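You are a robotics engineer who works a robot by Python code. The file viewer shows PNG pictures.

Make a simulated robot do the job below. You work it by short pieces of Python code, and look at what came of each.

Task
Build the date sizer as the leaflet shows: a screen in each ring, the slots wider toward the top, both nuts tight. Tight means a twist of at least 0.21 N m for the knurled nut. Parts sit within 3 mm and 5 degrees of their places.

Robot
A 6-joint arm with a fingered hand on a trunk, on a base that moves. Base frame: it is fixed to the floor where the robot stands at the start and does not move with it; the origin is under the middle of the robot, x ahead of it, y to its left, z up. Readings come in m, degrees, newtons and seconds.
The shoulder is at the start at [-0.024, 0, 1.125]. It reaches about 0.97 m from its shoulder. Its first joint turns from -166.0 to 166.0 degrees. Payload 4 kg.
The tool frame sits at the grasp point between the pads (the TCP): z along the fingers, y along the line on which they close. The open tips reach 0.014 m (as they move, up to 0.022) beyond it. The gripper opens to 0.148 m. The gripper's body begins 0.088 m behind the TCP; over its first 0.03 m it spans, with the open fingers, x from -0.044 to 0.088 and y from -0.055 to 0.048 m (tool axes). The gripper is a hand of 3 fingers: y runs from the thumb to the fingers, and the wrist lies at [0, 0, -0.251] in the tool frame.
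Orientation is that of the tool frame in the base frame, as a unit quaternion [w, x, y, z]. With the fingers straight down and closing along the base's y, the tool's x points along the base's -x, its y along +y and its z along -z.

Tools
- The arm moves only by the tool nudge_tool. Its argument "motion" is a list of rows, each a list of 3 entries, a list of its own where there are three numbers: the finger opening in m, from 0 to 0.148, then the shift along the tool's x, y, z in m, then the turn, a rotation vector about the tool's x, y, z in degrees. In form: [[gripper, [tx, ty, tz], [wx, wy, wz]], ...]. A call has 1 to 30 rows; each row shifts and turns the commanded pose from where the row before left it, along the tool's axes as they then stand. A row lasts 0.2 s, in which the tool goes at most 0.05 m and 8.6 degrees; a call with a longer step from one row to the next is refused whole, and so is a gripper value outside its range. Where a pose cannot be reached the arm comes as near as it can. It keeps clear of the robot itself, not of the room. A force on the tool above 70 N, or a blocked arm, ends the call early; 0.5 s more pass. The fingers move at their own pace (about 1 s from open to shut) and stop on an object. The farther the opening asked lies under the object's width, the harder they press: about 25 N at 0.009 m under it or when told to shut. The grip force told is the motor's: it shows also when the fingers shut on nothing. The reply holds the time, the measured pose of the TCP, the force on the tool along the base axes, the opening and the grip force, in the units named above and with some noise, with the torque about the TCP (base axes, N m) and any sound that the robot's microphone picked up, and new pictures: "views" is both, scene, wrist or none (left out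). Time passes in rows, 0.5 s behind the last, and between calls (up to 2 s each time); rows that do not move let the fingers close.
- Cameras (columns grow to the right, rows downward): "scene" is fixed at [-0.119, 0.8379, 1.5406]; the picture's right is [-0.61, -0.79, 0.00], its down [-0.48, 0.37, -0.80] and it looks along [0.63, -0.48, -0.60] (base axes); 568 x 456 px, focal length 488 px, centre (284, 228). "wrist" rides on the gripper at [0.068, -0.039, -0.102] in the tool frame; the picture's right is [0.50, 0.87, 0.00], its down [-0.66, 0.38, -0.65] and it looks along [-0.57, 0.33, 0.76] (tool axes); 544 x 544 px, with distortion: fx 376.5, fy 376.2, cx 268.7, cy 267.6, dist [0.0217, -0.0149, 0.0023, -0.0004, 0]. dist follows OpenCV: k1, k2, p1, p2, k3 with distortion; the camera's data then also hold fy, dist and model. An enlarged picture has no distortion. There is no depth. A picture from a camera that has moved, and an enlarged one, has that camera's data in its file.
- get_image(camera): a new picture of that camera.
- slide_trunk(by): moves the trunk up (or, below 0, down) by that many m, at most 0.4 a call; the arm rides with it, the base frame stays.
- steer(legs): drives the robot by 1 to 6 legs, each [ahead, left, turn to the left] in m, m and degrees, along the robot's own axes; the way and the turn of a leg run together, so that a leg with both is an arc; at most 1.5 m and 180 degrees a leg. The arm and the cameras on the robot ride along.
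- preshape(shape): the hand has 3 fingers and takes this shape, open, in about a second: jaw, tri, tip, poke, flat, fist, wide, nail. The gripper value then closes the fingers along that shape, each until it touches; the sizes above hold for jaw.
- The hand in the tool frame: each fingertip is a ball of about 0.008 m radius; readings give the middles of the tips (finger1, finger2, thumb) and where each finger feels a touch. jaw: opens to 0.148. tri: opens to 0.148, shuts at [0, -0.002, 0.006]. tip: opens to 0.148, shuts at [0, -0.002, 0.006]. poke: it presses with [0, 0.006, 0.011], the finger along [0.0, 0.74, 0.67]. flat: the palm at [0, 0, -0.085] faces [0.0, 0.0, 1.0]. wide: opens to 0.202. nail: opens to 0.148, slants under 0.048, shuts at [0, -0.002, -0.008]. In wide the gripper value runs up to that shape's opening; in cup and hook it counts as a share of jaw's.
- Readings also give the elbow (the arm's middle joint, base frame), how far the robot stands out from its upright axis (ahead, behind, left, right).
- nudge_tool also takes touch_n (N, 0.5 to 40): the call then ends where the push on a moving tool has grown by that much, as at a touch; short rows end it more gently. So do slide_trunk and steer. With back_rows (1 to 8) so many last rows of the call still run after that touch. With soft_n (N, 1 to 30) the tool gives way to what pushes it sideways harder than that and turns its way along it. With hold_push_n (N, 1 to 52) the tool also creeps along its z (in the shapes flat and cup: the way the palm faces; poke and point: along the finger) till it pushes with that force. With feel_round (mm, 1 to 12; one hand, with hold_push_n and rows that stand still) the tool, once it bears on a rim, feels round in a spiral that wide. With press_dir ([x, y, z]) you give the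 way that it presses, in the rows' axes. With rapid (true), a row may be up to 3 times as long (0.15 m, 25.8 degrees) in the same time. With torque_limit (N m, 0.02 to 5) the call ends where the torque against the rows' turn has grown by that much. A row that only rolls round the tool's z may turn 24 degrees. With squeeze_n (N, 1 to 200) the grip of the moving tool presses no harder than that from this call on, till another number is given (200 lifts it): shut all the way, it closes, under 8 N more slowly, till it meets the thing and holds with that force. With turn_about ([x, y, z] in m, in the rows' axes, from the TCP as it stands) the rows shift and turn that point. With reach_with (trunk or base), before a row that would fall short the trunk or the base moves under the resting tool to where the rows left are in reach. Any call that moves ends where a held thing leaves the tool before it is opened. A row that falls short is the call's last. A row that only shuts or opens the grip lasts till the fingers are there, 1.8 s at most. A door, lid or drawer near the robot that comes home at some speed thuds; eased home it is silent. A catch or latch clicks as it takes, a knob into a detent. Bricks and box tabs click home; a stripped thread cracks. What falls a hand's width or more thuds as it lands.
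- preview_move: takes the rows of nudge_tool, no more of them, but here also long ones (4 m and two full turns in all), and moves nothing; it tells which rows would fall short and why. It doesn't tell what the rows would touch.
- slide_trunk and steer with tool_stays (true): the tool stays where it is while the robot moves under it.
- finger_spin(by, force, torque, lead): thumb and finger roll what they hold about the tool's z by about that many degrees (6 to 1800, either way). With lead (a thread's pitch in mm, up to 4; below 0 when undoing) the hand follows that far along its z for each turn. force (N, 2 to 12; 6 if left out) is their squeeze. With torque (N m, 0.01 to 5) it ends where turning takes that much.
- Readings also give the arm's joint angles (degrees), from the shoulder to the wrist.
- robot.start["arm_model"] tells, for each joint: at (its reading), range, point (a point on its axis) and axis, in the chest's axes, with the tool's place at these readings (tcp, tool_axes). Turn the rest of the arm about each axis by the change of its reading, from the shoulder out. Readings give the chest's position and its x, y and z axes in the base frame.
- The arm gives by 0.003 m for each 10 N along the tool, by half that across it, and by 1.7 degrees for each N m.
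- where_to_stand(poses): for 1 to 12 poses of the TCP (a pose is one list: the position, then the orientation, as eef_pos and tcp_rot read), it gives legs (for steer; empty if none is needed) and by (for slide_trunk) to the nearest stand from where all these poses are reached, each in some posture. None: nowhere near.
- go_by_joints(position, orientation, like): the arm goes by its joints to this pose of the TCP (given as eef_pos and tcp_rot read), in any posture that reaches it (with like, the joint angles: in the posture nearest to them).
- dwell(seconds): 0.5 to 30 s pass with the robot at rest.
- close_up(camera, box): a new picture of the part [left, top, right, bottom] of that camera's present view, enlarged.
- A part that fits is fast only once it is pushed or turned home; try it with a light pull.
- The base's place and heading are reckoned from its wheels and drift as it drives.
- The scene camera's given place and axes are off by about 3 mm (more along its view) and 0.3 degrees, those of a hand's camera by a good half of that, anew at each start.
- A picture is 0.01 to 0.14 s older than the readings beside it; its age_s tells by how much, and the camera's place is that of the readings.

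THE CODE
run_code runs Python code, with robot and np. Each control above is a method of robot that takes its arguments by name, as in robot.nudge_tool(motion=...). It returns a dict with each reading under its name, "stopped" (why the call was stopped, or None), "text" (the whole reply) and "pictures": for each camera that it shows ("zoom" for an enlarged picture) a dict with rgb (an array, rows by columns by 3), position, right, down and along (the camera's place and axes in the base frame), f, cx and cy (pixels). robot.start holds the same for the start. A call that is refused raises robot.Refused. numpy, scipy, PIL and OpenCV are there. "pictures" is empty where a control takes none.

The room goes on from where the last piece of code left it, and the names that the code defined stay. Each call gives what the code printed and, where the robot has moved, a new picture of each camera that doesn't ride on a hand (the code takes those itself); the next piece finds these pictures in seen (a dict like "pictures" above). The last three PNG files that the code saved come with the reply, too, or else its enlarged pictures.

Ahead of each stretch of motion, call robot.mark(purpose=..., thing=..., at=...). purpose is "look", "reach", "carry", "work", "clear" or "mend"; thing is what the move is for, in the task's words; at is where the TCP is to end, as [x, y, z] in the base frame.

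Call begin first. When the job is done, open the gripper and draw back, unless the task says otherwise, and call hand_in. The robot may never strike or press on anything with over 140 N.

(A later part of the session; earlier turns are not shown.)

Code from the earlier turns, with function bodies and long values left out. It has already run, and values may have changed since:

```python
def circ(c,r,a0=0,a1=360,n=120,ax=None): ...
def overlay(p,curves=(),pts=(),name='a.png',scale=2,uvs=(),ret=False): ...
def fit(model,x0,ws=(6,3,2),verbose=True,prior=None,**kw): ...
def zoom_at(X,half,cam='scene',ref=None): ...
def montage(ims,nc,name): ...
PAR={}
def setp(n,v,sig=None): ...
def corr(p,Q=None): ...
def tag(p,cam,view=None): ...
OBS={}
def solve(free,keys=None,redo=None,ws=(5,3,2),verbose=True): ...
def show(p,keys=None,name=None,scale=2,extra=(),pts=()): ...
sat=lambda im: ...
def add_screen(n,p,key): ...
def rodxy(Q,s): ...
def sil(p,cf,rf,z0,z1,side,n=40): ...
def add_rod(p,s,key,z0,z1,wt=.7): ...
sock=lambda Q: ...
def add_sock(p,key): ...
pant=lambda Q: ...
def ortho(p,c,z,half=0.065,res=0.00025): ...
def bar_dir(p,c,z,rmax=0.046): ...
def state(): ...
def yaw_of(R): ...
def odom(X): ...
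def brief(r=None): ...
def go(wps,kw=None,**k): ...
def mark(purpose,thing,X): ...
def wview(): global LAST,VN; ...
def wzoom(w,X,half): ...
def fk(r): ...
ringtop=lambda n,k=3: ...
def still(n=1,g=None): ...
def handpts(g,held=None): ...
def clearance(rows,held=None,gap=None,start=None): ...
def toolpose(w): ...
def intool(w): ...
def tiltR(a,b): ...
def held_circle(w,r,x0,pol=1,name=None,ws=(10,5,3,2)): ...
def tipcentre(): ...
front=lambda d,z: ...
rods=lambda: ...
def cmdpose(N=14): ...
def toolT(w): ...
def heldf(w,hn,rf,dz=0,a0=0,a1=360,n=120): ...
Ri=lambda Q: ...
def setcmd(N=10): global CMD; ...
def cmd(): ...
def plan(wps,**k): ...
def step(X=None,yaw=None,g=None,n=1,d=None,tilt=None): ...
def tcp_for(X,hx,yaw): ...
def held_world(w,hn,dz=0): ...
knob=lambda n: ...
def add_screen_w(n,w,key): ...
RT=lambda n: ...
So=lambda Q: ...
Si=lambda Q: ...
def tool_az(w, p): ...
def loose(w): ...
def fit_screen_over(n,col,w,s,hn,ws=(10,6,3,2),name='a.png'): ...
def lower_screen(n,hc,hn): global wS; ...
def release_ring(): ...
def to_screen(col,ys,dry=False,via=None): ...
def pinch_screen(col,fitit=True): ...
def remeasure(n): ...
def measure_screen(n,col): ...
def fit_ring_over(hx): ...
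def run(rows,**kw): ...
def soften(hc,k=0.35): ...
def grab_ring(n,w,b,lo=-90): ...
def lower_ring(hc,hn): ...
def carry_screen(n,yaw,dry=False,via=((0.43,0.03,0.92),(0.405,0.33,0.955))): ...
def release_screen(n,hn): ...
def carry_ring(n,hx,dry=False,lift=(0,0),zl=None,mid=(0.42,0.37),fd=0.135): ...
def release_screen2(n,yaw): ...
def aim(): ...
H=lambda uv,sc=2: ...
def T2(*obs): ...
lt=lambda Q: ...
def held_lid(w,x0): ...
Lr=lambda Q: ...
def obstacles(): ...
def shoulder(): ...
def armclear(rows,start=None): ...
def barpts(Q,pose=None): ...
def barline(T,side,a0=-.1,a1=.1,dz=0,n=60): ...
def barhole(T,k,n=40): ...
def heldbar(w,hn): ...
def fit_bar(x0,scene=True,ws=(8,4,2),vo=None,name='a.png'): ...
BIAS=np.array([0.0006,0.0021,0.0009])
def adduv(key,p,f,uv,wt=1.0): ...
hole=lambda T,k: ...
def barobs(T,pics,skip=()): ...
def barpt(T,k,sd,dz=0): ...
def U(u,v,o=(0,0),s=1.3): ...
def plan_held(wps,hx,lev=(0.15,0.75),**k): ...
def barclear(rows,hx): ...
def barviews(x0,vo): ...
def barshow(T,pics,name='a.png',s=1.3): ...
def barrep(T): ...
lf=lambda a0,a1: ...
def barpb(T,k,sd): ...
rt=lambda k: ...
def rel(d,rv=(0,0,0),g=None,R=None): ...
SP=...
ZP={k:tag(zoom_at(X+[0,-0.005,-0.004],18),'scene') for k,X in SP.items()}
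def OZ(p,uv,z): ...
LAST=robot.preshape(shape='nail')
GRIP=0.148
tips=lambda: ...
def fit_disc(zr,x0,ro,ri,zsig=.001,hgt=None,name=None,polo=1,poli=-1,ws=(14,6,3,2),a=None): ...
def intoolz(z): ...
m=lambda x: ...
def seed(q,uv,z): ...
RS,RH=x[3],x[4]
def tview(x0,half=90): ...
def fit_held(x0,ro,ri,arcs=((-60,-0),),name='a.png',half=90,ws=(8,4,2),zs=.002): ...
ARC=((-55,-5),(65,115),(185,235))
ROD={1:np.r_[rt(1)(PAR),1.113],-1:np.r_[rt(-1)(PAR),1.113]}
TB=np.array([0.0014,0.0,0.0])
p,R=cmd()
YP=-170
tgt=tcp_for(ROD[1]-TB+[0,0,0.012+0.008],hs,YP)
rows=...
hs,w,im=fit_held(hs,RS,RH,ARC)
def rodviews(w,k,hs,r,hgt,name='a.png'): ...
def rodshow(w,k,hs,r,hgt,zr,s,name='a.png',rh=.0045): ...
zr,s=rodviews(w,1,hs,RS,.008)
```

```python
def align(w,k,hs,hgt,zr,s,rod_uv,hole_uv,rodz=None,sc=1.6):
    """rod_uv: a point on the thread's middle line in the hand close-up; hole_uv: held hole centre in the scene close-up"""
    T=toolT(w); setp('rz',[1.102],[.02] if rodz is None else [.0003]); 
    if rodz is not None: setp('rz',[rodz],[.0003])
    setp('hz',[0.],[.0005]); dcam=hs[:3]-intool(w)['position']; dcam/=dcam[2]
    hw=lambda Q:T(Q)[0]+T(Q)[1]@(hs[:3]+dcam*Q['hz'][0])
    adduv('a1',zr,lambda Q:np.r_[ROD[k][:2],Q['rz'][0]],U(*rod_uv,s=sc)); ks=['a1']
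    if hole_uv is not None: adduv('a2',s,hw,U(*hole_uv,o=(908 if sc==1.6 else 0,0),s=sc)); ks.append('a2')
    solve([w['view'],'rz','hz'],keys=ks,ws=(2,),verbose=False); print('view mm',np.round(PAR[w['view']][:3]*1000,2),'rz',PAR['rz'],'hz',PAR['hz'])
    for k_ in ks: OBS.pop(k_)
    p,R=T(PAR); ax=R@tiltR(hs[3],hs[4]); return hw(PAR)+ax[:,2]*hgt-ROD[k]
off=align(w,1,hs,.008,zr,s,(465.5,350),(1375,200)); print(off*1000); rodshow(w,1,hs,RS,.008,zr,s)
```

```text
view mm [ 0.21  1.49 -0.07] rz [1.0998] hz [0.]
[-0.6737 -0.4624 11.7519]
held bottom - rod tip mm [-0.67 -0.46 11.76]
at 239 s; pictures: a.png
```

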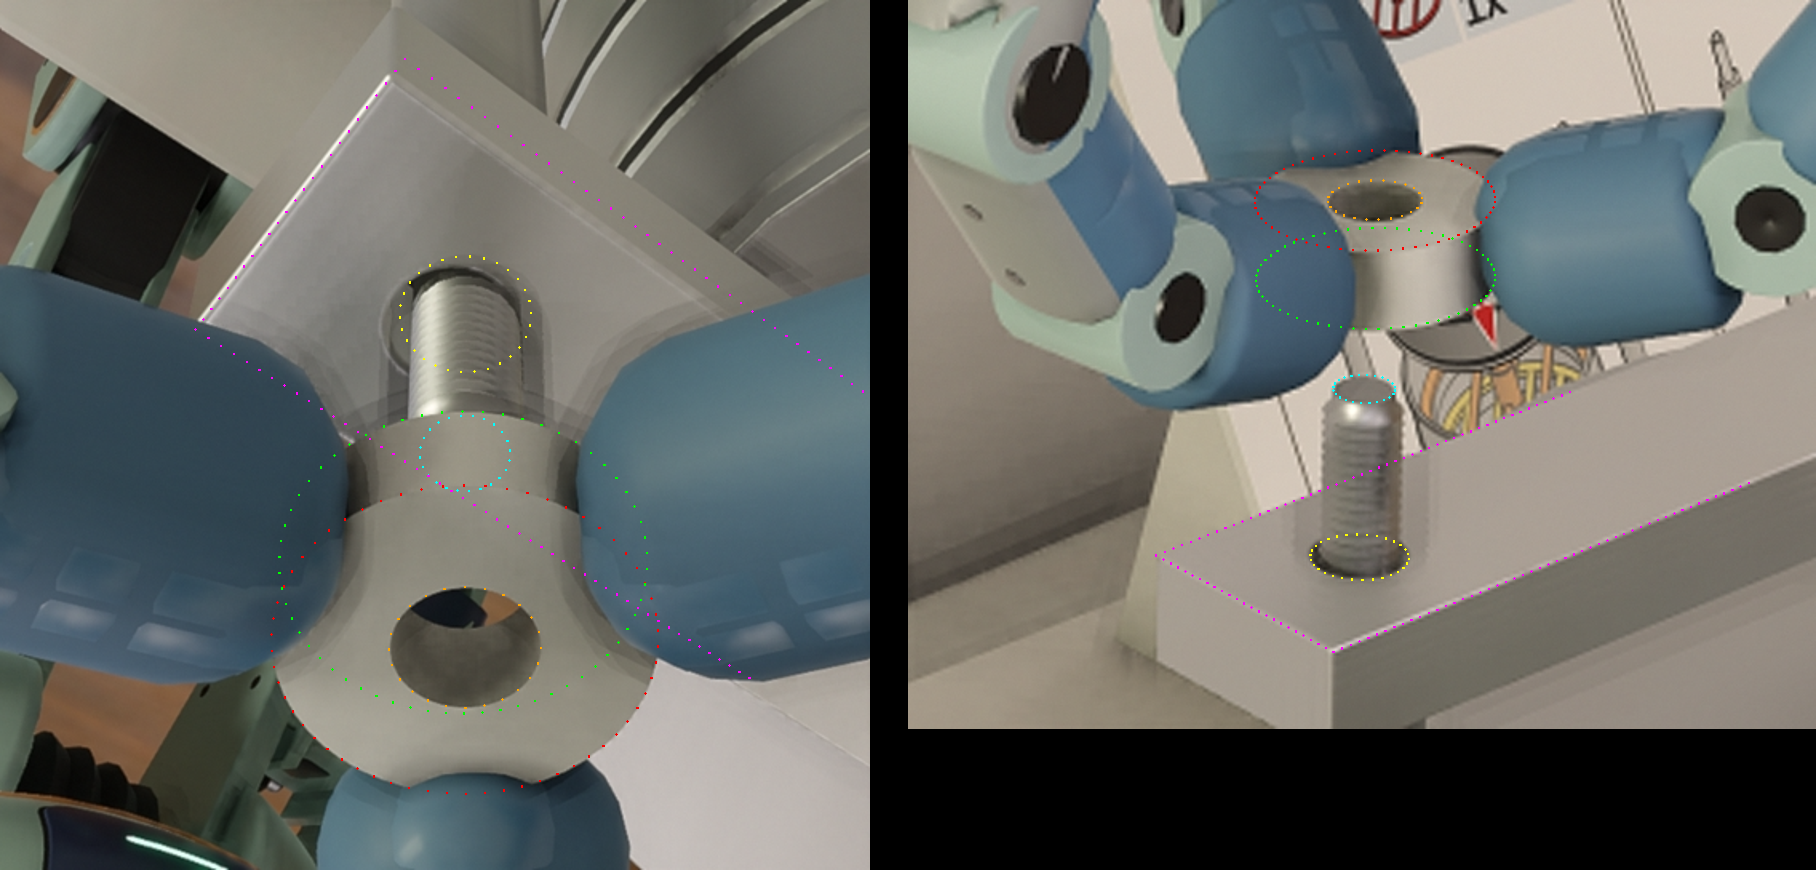

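```python
rows=[rel([.0005,.0004,-.004]),rel([0,0,-.005]),rel([0,0,-.003]),rel([0,0,-.003])]+[rel([0,0,-.005])]*2+[rel([0,0,-.0025])]*3
run(rows,touch_n=2.0); print(LAST['fingertips'])
hs,w,im=fit_held(hs,RS,RH,ARC); zr,s=rodviews(w,1,hs,RS,.008); PAR[w['view']][:3]=[.0002,.0015,0]; rodshow(w,1,hs,RS,.008,zr,s)
```

```text
t 241.0 tcp [0.5437 0.2815 1.0992] yaw -170.1 tilt [-0.34 -0.03] F [0.7, -0.8, 0.8] M [-0.01, 0.02, -0.05] gap 0.019 grip 5.2 stop stopped in row 9: the force on the tool changed by as much as was asked; the commanded pose now lies on the row's line, as far along as the tool got
    touch: [[0.0092, 0.0039, -0.0082], [-0.0112, 0.0062, -0.007], [0.0007, -0.0119, -0.0092]]
    joints allow a turn about the tool's z of: [60.0, -280.0]
    stopped in row 9: the force on the tool changed by as much as was asked; the commanded pose now lies on the row's line, as far along as the tool got
    meas-cmd mm [-0.9 -0.   0.5]
[[0.014, 0.0086, -0.0084], [-0.0154, 0.0077, -0.0083], [0.0001, -0.0181, -0.0082]]
fit [ 0.0005 -0.0016 -0.0059  0.0045  0.003 ] n 139 inl 121 med 0.24
  tilt deg [0.2579 0.1714]
held bottom - rod tip mm [  0.86   0.65 -16.77]
at 241 s; pictures: scene, a.png
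```

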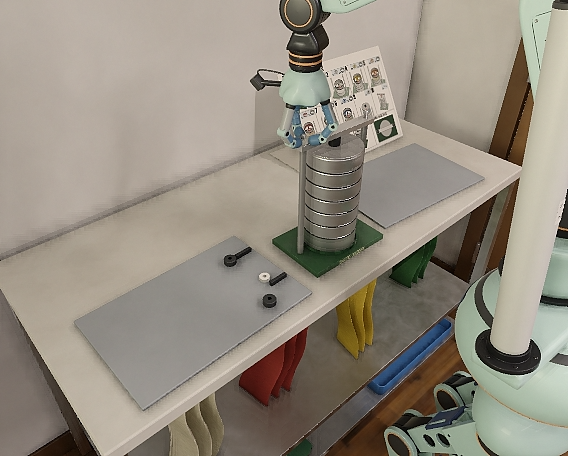

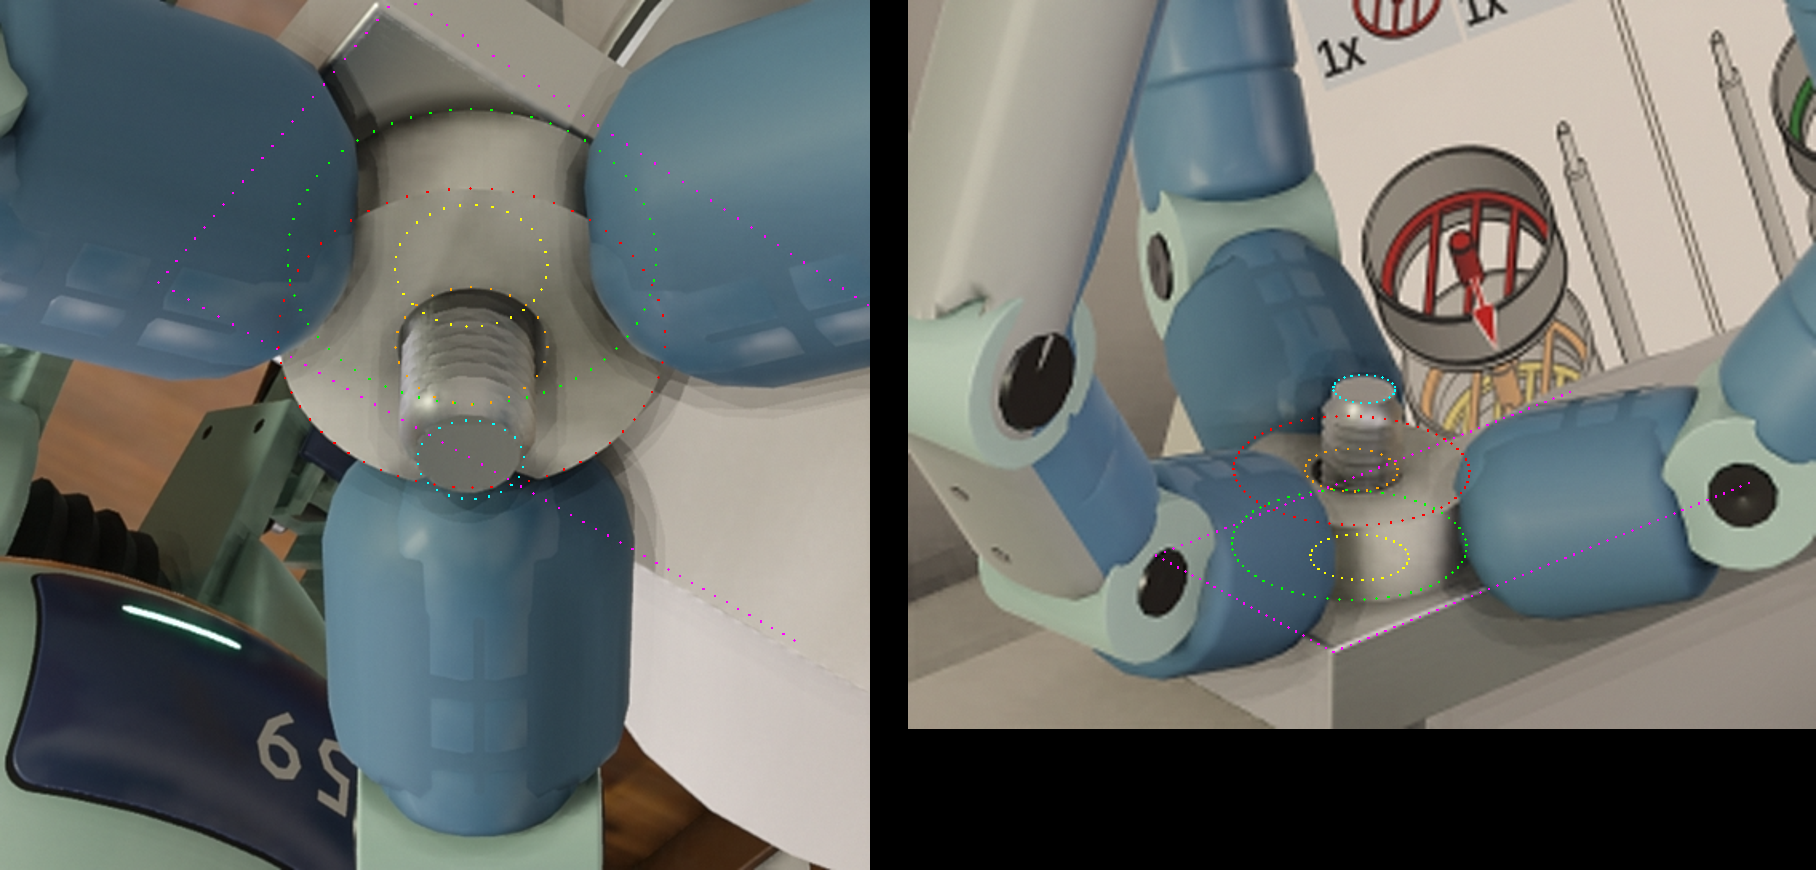

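```python
BLK=[(np.array([0.5067,0.3763]),np.radians(5.4)),(np.array([0.6258,0.3880]),np.radians(5.6))]
def dblock(P):
    out=[]
    for c,a in BLK:
        Rb=np.array([[np.cos(a),np.sin(a)],[-np.sin(a),np.cos(a)]]); l=(P[:,:2]-c)@Rb.T
        d=np.c_[np.abs(l)-[.004,.0225],P[:,2]-.8165]; out.append(np.linalg.norm(np.maximum(d,0),axis=1)+np.minimum(d.max(1),0))
    return np.min(out,0)
def fingerpts(X,yaw,prof):
    P=[]
    for a in np.radians(np.array([30,150,270])+yaw):
        for r,z in prof: P.append([X[0]+r*np.cos(a),X[1]+r*np.sin(a),0.8047+z])
    return np.array(P)
prof_n=lambda rt:[(r,.0105+max(0,r-rt)*.5) for r in np.linspace(.016,rt+.022,20)]
prof_t=lambda rt:[(r,.011) for r in np.linspace(.021,rt,8)]+[(rt+.005,.02),(rt+.01,.03)]
for yaw in range(-150,-110,3): print(yaw,round((dblock(fingerpts(SP['s1'],yaw,prof_n(.0235))).min()-.0105)*1000,1),end=' | ')
print()
for yaw in range(-180,-140,3): print(yaw,round((dblock(fingerpts(SP['n2'],yaw,prof_t(.031))).min()-.0115)*1000,1),end=' | ')
overlay(corr(ZP['s1']),[fingerpts(SP['s1'],-130,[(r,0) for r in np.linspace(.016,.045,20)])]+[np.array([np.r_[BLK[0][0]+np.array([[np.cos(BLK[0][1]),-np.sin(BLK[0][1])],[np.sin(BLK[0][1]),np.cos(BLK[0][1])]])@[sx*.004,t],.8165] for sx in(1,-1) for t in np.linspace(-.0225,.0225,30)])],name='a.png',scale=1.6)
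```

```text
-150 -6.6 | -147 -5.6 | -144 -4.6 | -141 -3.4 | -138 -2.1 | -135 -0.6 | -132 0.9 | -129 0.4 | -126 -0.6 | -123 -1.6 | -120 -2.7 | -117 -3.7 | -114 -4.8 | -111 -5.9 | 
-180 -0.8 | -177 0.3 | -174 1.3 | -171 2.4 | -168 3.4 | -165 4.4 | -162 5.5 | -159 4.9 | -156 3.9 | -153 2.9 | -150 2.0 | -147 1.0 | -144 -0.0 | -141 -1.0 |
at 241 s; pictures: a.png
```

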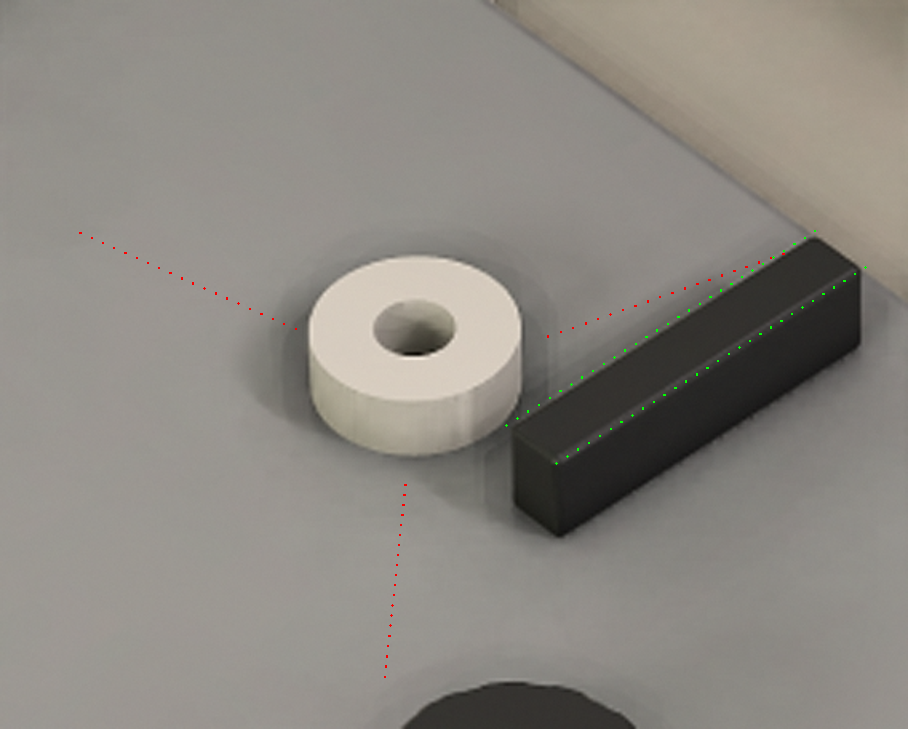

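```python
p,R=cmd(); X=SP['s1']; YS=-131
tgt=tcp_for(np.r_[X[:2]-BIAS[:2]+[.0025,0],0.836],[0.0005,-0.001,0],YS)
mark('clear','spacer',p+[0,0,.04])
GR0=GRIP; GRIP=0.036
rows=plan([(np.r_[p[:2],1.15],yaw_of(R),0.036),((0.536,0.41,1.15),None,0.036),(np.r_[tgt[:2]+[0,.004],0.92],YS,0.036),(tgt,YS,0.036)],blend=[0.028,0.06,0.04],vend=0.008); GRIP=GR0
print(len(rows),clearance(rows[2:],gap=.06,start=(p+[0,0,-rows[0][1][2]-rows[1][1][2]],R)),armclear(rows),robot.preview_move(motion=rows)['text'],tgt)
for r_ in rows[:6]: print(r_[0],np.round(r_[1],4),np.round(r_[2],1))
```

```text
15 {'rodL': 0.021, 'topbar': 0.024} 0.039 every row is in reach
fingertips at the last pose, as now bent (base frame): [[0.545, 0.396, 0.844], [0.526, 0.374, 0.844], [0.516, 0.403, 0.845]] [0.5324 0.3926 0.836 ]
0.036 [ 0.      0.     -0.0069] [ 0. -0. -0.]
0.036 [ 0.     -0.0001 -0.0201] [ 0. -0. -0.]
0.036 [ 0.0021 -0.0195 -0.0235] [ 0.  -0.  -2.1]
0.036 [ 0.0062 -0.0427 -0.0007] [ 0.   0.  -4.8]
0.036 [ 0.0093 -0.0412  0.0086] [ 0.   0.  -5.6]
0.036 [ 0.0057 -0.0192  0.037 ] [ 0.   0.  -6.4]
at 241 s; pictures: scene
```

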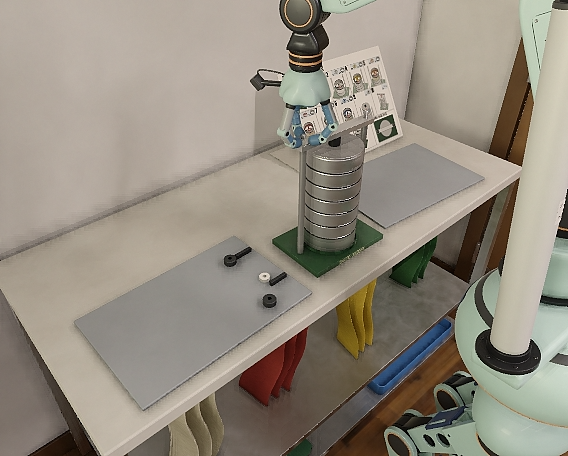

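```python
run(still(1,0.036))
mark('reach','spacer',np.r_[tgt[:2],0.808])
run(rows); print(LAST['fingertips'])
def look_part(X,name='a.png',half=110):
    w=wview(); p,R=toolT(w)(PAR); zr=wzoom(w,X+[0,0,.004],half); q=intool(zr); x0=R.T@(X-BIAS-p)
    return w,zr,q,x0,p,R
w,zr,q,x0,p,R=look_part(X)
x,E=fit(m,np.r_[x0,RS,RH],ws=(14,8,4,2),prior=lambda x:np.array([(x[2]-x0[2])/.001,(x[3]-RS)/.0001,(x[4]-RH)/.0001]))
c,r=tipcentre(); print('tips',c,r,'spacer - tips world',R@np.r_[x[:2]-c[:2],0])
s=tag(zoom_at(ROD[1]-[0,0,.01],18),'scene')
montage([overlay(q,[c_[1] for c_ in m(x)],scale=1.6,ret=True),overlay(corr(s),[],scale=1.6,ret=True)],2,'a.png')
```

```text
t 242.2 tcp [0.5437 0.2816 1.099 ] yaw -169.9 tilt [-0.34 -0.03] F [0.4, 0.1, 0.8] M [-0.02, -0.02, 0.01] gap 0.036 grip 0.2 stop None
    mean force: [0.14, 0.08, 0.59]
    joints allow a turn about the tool's z of: [60.0, -280.0]
    meas-cmd mm [-0.9  0.1  0.3]
t 245.7 tcp [0.5323 0.3908 0.8348] yaw -130.9 tilt [0.1  0.05] F [-0.6, -0.1, -0.6] M [0.0, 0.01, 0.0] gap 0.0361 grip 0.1 stop None
    joints allow a turn about the tool's z of: [80.0, -250.0]
    meas-cmd mm [-0.1 -1.8 -1.2]
[[0.0229, 0.0138, -0.0078], [-0.0234, 0.0126, -0.0084], [-0.0004, -0.0259, -0.0081]]
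fit [ 0.0005 -0.0048  0.0218  0.0115  0.0044] n 170 inl 166 med 0.08
tips [0.0001 0.0005] 0.026410626617111483 spacer - tips world [-0.0037  0.0038 -0.    ]
at 246 s; pictures: scene, a.png
```

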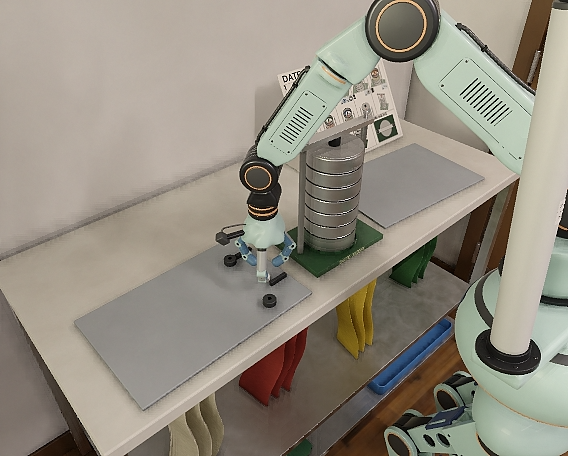

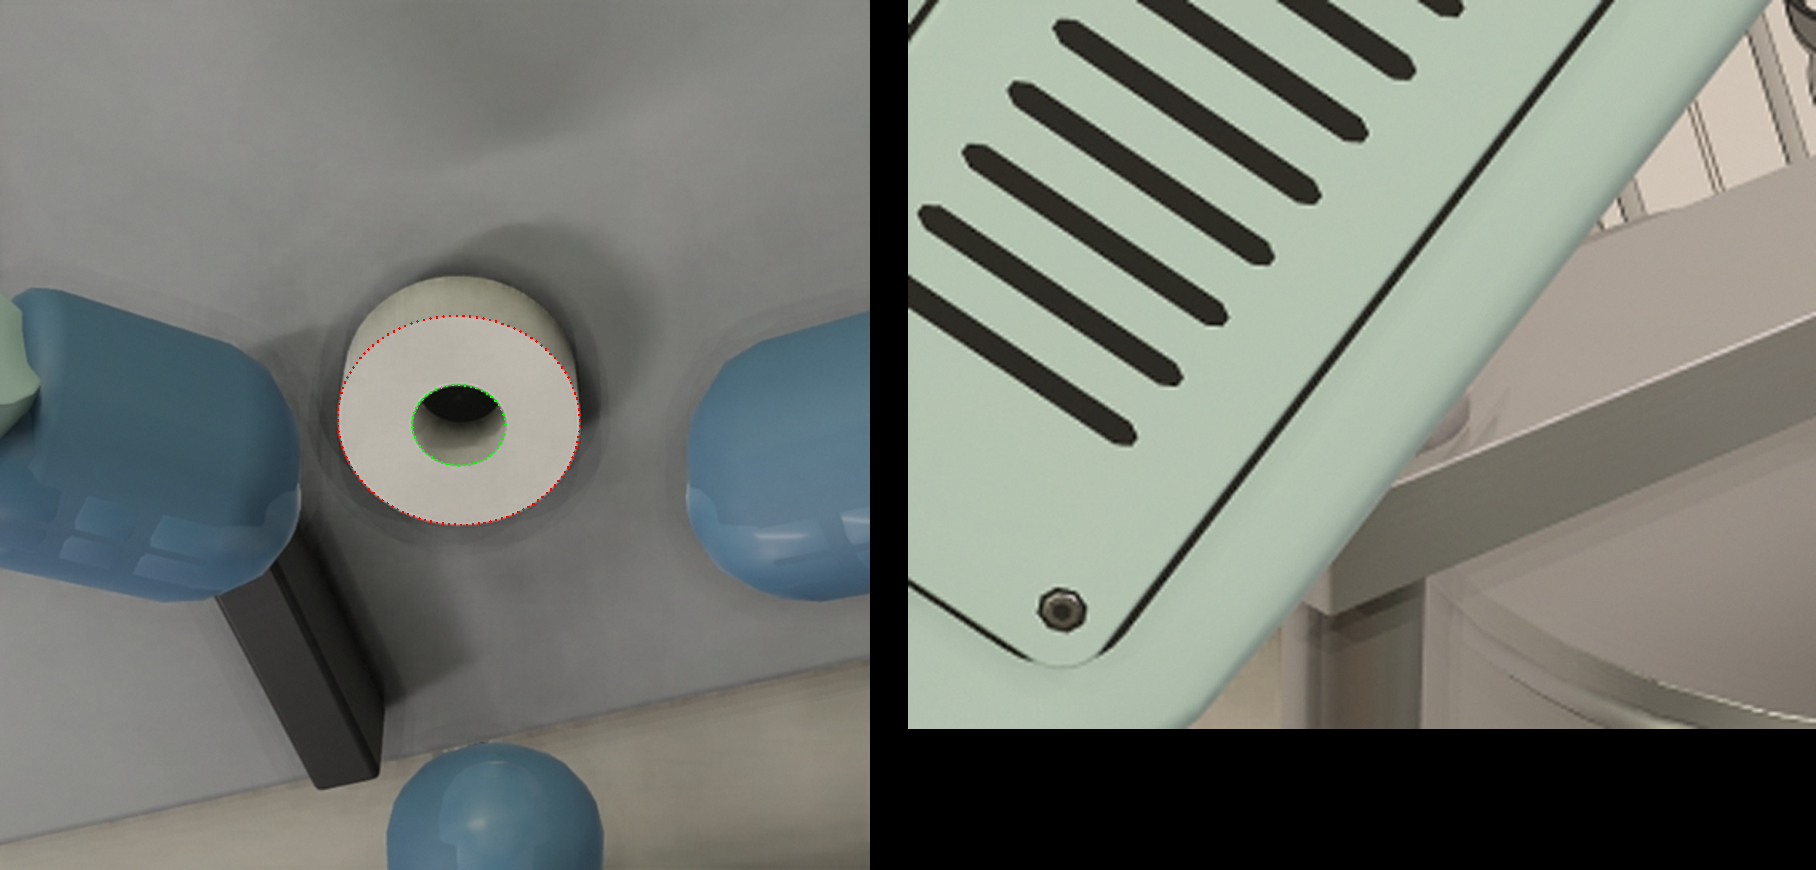

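```python
rows=[rel([-.0006,.001,-.005])]+[rel([0,0,-.005])]*3+[rel([0,0,-.003])]+[rel([0,0,-.0025])]*4
run(rows,touch_n=3.0); print(LAST['fingertips'])
w,zr,q=tview([0,0,-0.004],120); p,R=toolT(w)(PAR)
x0=np.r_[0.0005,-0.001,p[2]-0.8128,RS,RH]
s=tag(zoom_at(X+[0,0,0.004],18),'scene')
montage([overlay(q,[c_[1] for c_ in m(x0)],scale=1.6,ret=True),overlay(corr(s),[],scale=1.6,ret=True)],2,'a.png'); print(x0)
```

```text
t 248.0 tcp [0.5324 0.3931 0.808 ] yaw -130.9 tilt [ 0.1  -0.21] F [0.3, 0.5, 2.2] M [-0.06, -0.04, 0.0] gap 0.0364 grip 0.1 stop stopped in row 9: the force on the tool changed by as much as was asked; the commanded pose now lies on the row's line, as far along as the tool got
    touch: [[0.0172, 0.012, -0.0009], [-0.0187, 0.0104, 0.0004], [-0.0004, -0.0254, 0.0004]]
    joints allow a turn about the tool's z of: [80.0, -250.0]
    stopped in row 9: the force on the tool changed by as much as was asked; the commanded pose now lies on the row's line, as far along as the tool got
    meas-cmd mm [ 0.8 -0.9  0.2]
[[0.0229, 0.0138, -0.0078], [-0.0219, 0.0131, -0.0082], [-0.0004, -0.0259, -0.0081]]
[ 0.0005 -0.001  -0.0041  0.0114  0.0044]
at 248 s; pictures: scene, a.png
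```

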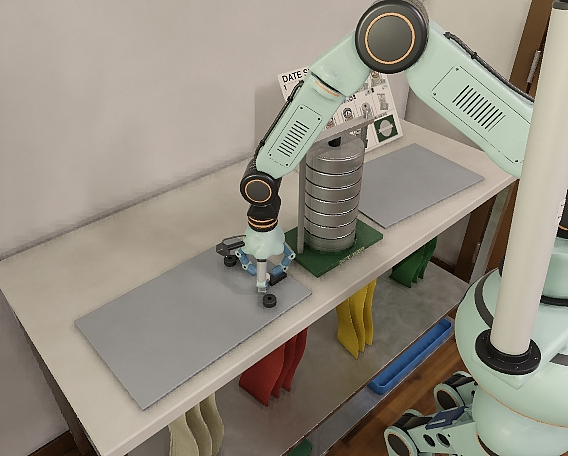

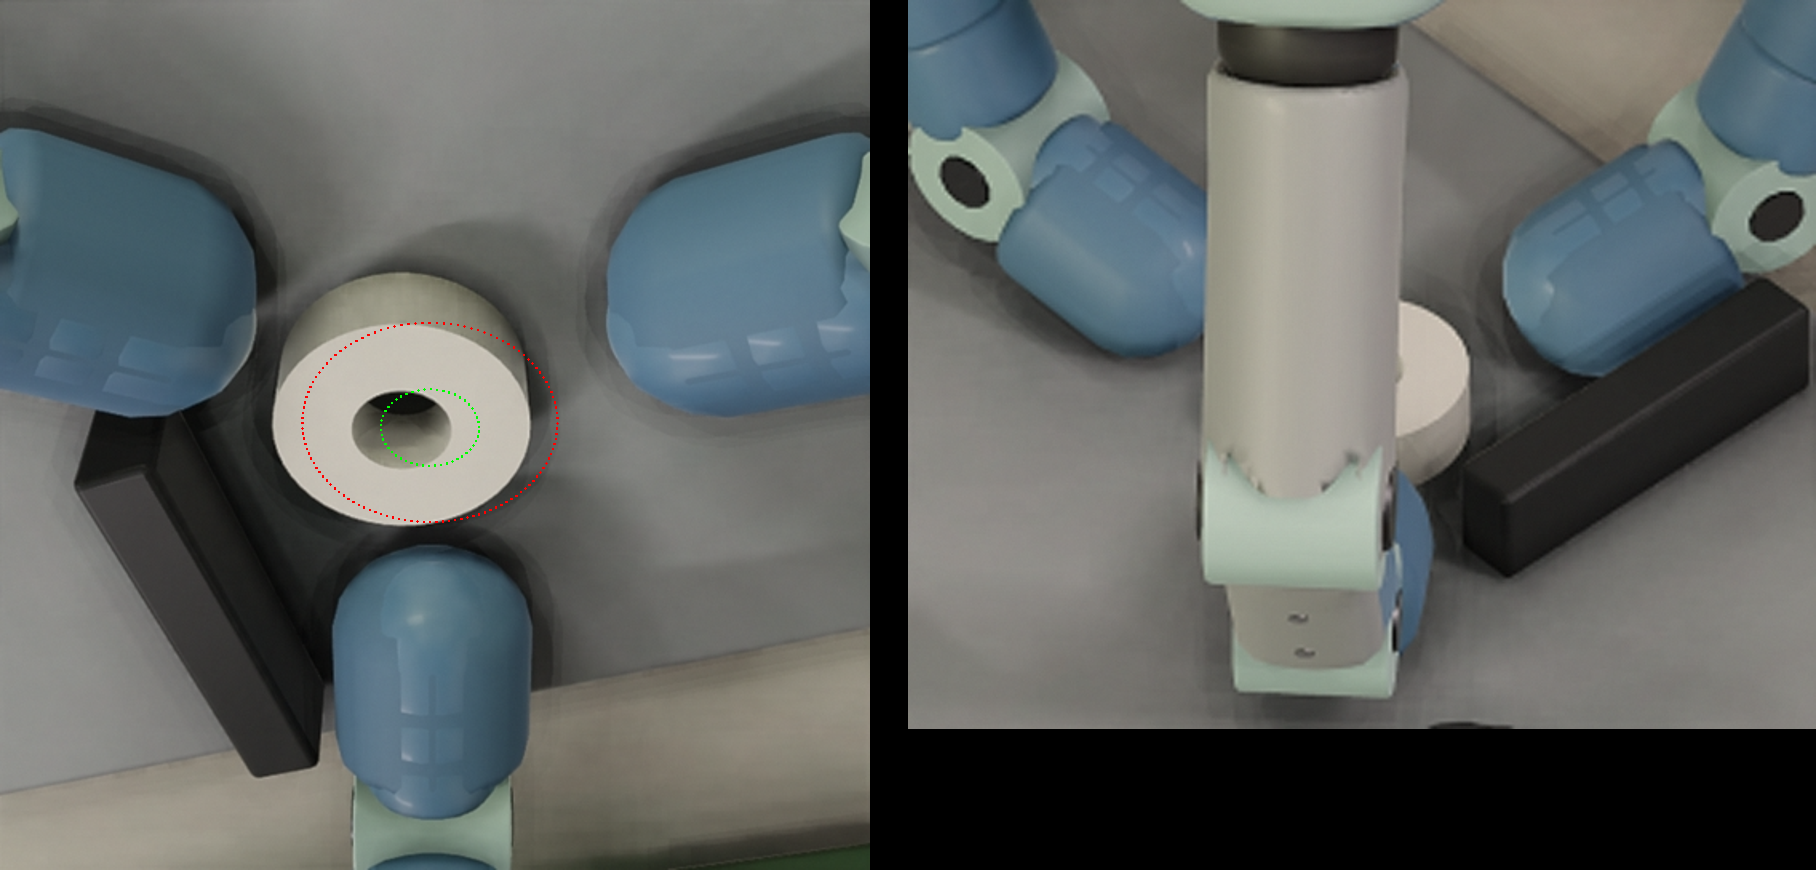

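```python
run(still(3,0.0),squeeze_n=5,hold_push_n=3); print(LAST['fingertips'])
hs,w,im=fit_held(np.array([0.0003,-0.0014,-0.006,0,0]),RS,RH,ARC,ws=(20,10,4,2)); im.save('a.png')
```

```text
t 249.1 tcp [0.5322 0.393  0.8075] yaw -130.9 tilt [0.1  0.05] F [-0.4, 0.0, 2.6] M [0.01, 0.01, -0.02] gap 0.0202 grip 4.8 stop None
    mean force: [-0.06, -0.03, 2.41]
    touch: [[0.0082, 0.0066, -0.0069], [-0.0102, 0.0062, -0.0061], [-0.0006, -0.0154, -0.0053]]
    joints allow a turn about the tool's z of: [80.0, -250.0]
    meas-cmd mm [-0.3 -0.2  0.7]
[[0.0148, 0.0083, -0.0078], [-0.0154, 0.0074, -0.0077], [0.0002, -0.0197, -0.008]]
fit [-0.0001 -0.0016 -0.0054  0.0016 -0.0034] n 173 inl 173 med 0.08
  tilt deg [ 0.0926 -0.1925]
at 249 s; pictures: scene, a.png
```

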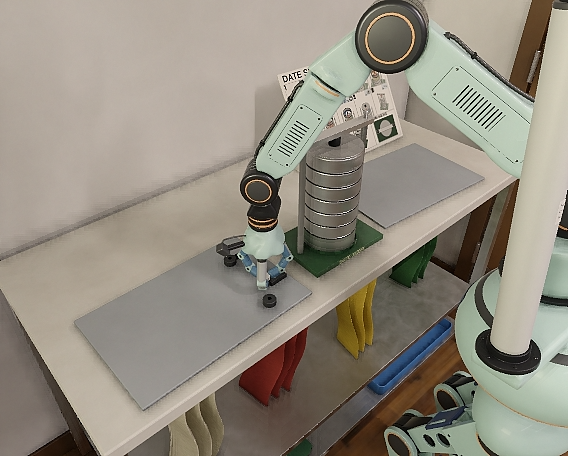

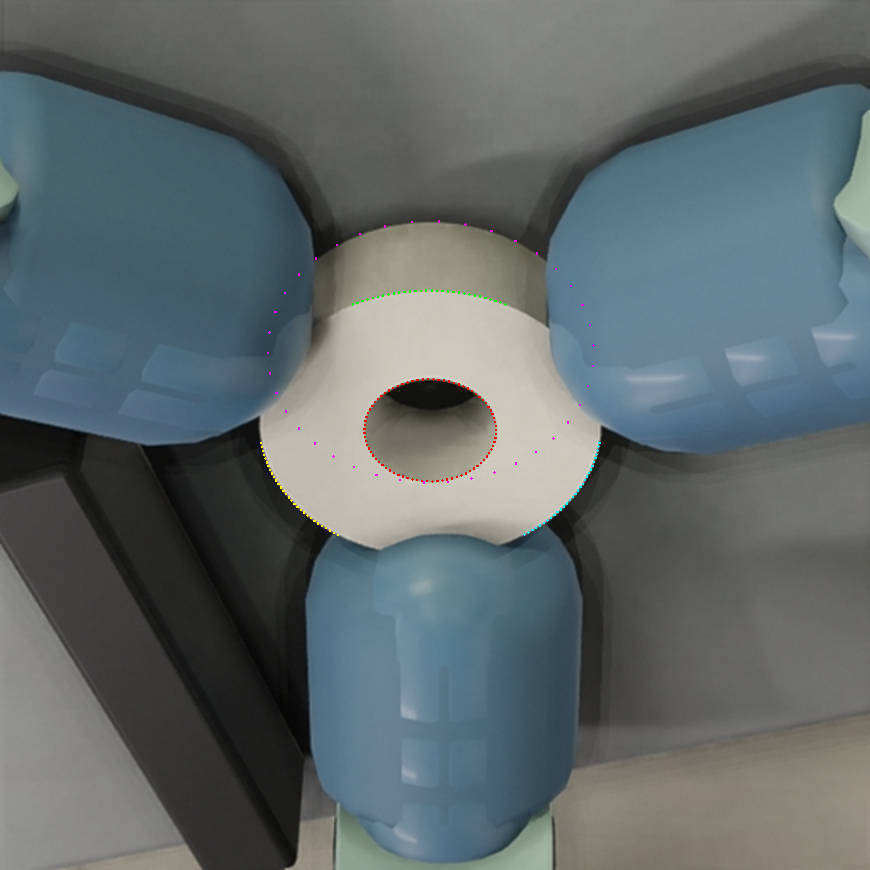

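```python
TB=np.array([0.0004,0.0012,0.0])
p,R=cmd(); YP=-175
tgt=tcp_for(ROD[-1]-TB+[0,0,0.010+0.008],hs,YP)
mark('carry','spacer',np.r_[tgt[:2],1.099])
pre=[rel([0,0,.004]),rel([0,0,.008]),rel([0,0,.008])]
rows=pre+plan([(p+[0,0.01,0.15],None,0.0),((0.535,0.40,1.165),None,0.0),(np.r_[tgt[:2],1.165],YP,0.0),(tgt,YP,0.0)],blend=[0.06,0.06,0.028],vend=0.007,acc=0.017,start=(p+[0,0,.02],R))
print(len(rows),clearance(rows,held=(.0115,.002),gap=.05),armclear(rows),robot.preview_move(motion=rows)['text'],tgt)
print([round(np.linalg.norm(r_[1]),3) for r_ in rows])
run(rows); print(LAST['fingertips'])
hs,w,im=fit_held(hs,RS,RH,ARC); zr,s=rodviews(w,-1,hs,RS,.008); rodshow(w,-1,hs,RS,.008,zr,s)
```

```text
22 {'rodL': 0.037, 'rodR': 0.01, 'tower': 0.048, 'topbar': 0.019} 0.036 every row is in reach
fingertips at the last pose, as now bent (base frame): [[0.566, 0.091, 1.133], [0.536, 0.089, 1.133], [0.548, 0.117, 1.133]] [0.5531 0.0995 1.1256]
[np.float64(0.004), np.float64(0.008), np.float64(0.008), np.float64(0.009), np.float64(0.025), np.float64(0.041), np.float64(0.045), np.float64(0.045), np.float64(0.045), np.float64(0.045), np.float64(0.045), np.float64(0.043), np.float64(0.044), np.float64(0.045), np.float64(0.045), np.float64(0.044), np.float64(0.038), np.float64(0.031), np.float64(0.024), np.float64(0.017), np.float64(0.011), np.float64(0.004)]
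t 254.0 tcp [0.553  0.1001 1.1254] yaw -175.0 tilt [-0.01  0.23] F [-0.6, -0.8, -0.7] M [-0.02, 0.01, 0.02] gap 0.0189 grip 5.6 stop None
    touch: [[0.0089, 0.006, -0.0086], [-0.0104, 0.0051, -0.0083], [-0.0019, -0.0113, -0.009]]
    joints allow a turn about the tool's z of: [80.0, -260.0]
    meas-cmd mm [-0.1  0.7 -0.2]
[[0.014, 0.0081, -0.0082], [-0.0154, 0.0074, -0.0077], [-0.0005, -0.0184, -0.0088]]
fit [-0.0004 -0.0014 -0.0058  0.0314 -0.018 ] n 173 inl 173 med 0.13
  tilt deg [ 1.7994 -1.0302]
held bottom - rod tip mm [ 0.01 -1.18 11.69]
at 254 s; pictures: scene, a.png
```

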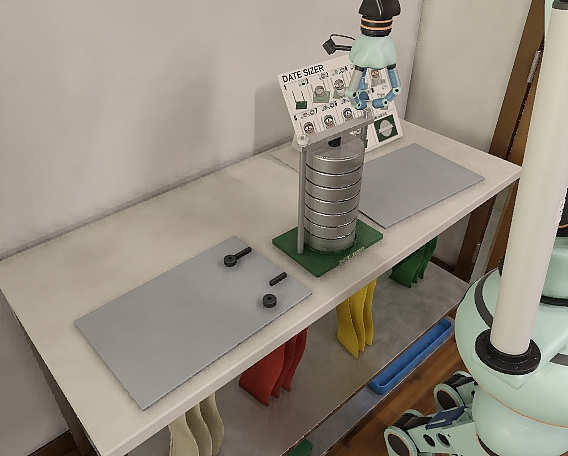

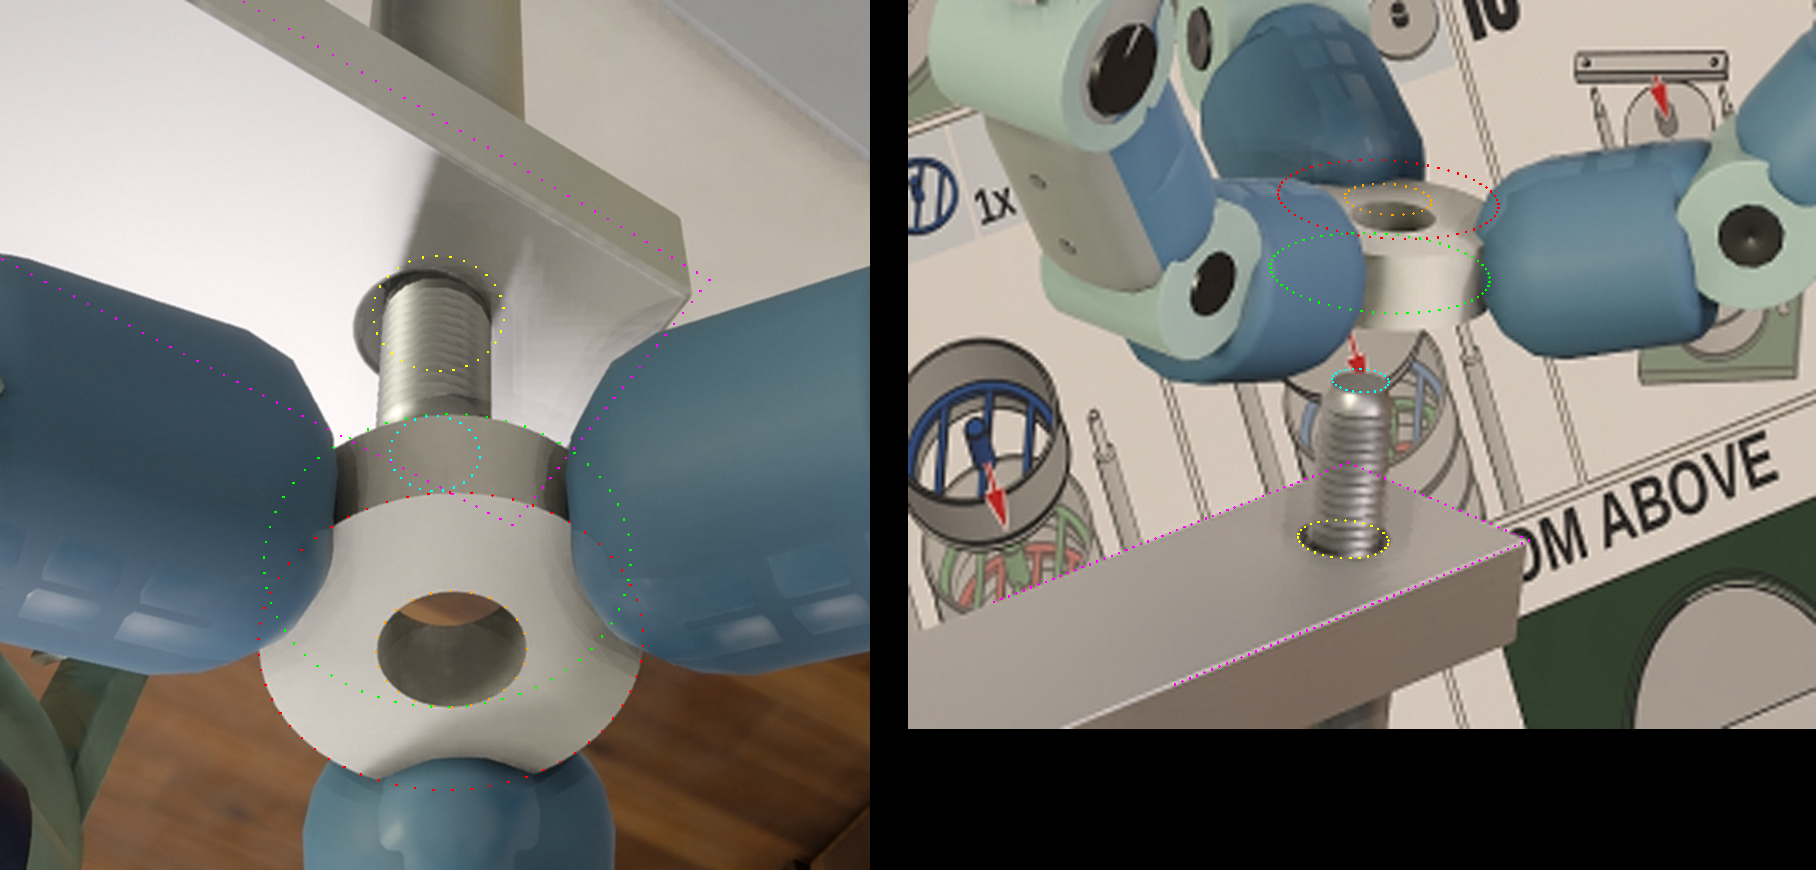

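```python
off=align(w,-1,hs,.008,zr,s,(435.5,370),(1393,216)); print(off*1000); rodshow(w,-1,hs,RS,.008,zr,s)
```

```text
view mm [ 0.03  0.84 -1.54] rz [1.1018] hz [0.0002]
[-0.495  -1.6417  9.932 ]
held bottom - rod tip mm [-0.35 -1.54 10.15]
at 254 s; pictures: a.png
```

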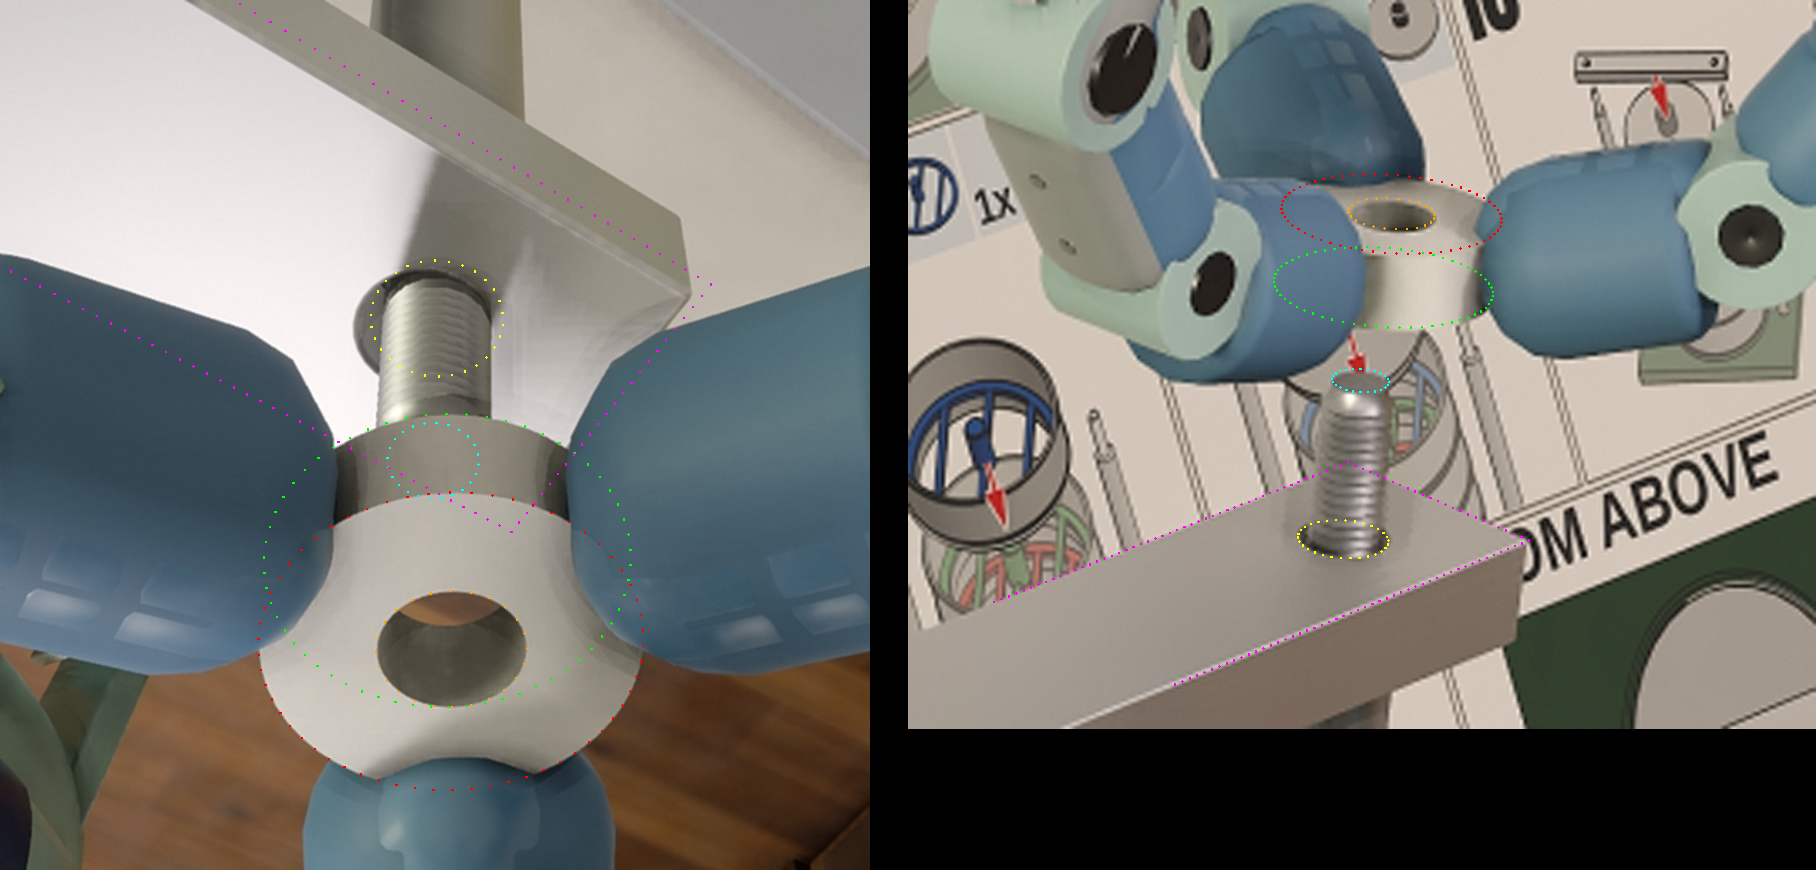

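```python
rows=[rel([.0005,.0017,-.003]),rel([0,0,-.004]),rel([0,0,-.003]),rel([0,0,-.003])]+[rel([0,0,-.005])]*2+[rel([0,0,-.0025])]*3
run(rows,touch_n=2.0); print(LAST['fingertips'])
hs,w,im=fit_held(hs,RS,RH,ARC); zr,s=rodviews(w,-1,hs,RS,.008); PAR[w['view']][:3]=[.0001,.001,0]; rodshow(w,-1,hs,RS,.008,zr,s)
```

```text
t 256.3 tcp [0.5543 0.1005 1.0981] yaw -175.0 tilt [-0.01  0.23] F [0.7, 0.4, 1.5] M [-0.01, 0.0, -0.01] gap 0.0196 grip 4.8 stop stopped in row 9: the force on the tool changed by as much as was asked; the commanded pose now lies on the row's line, as far along as the tool got
    touch: [[0.0078, 0.0067, -0.0084], [-0.011, 0.0058, -0.0069], [-0.0014, -0.0125, -0.009]]
    joints allow a turn about the tool's z of: [80.0, -260.0]
    stopped in row 9: the force on the tool changed by as much as was asked; the commanded pose now lies on the row's line, as far along as the tool got
    meas-cmd mm [ 0.7 -0.9 -1.4]
[[0.014, 0.0072, -0.0079], [-0.0151, 0.0086, -0.0094], [-0.0005, -0.0184, -0.0088]]
fit [-0.0005 -0.0019 -0.0062  0.0007  0.0116] n 148 inl 137 med 0.16
  tilt deg [0.0397 0.6622]
held bottom - rod tip mm [  1.32  -0.66 -16.87]
at 256 s; pictures: scene, a.png
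```

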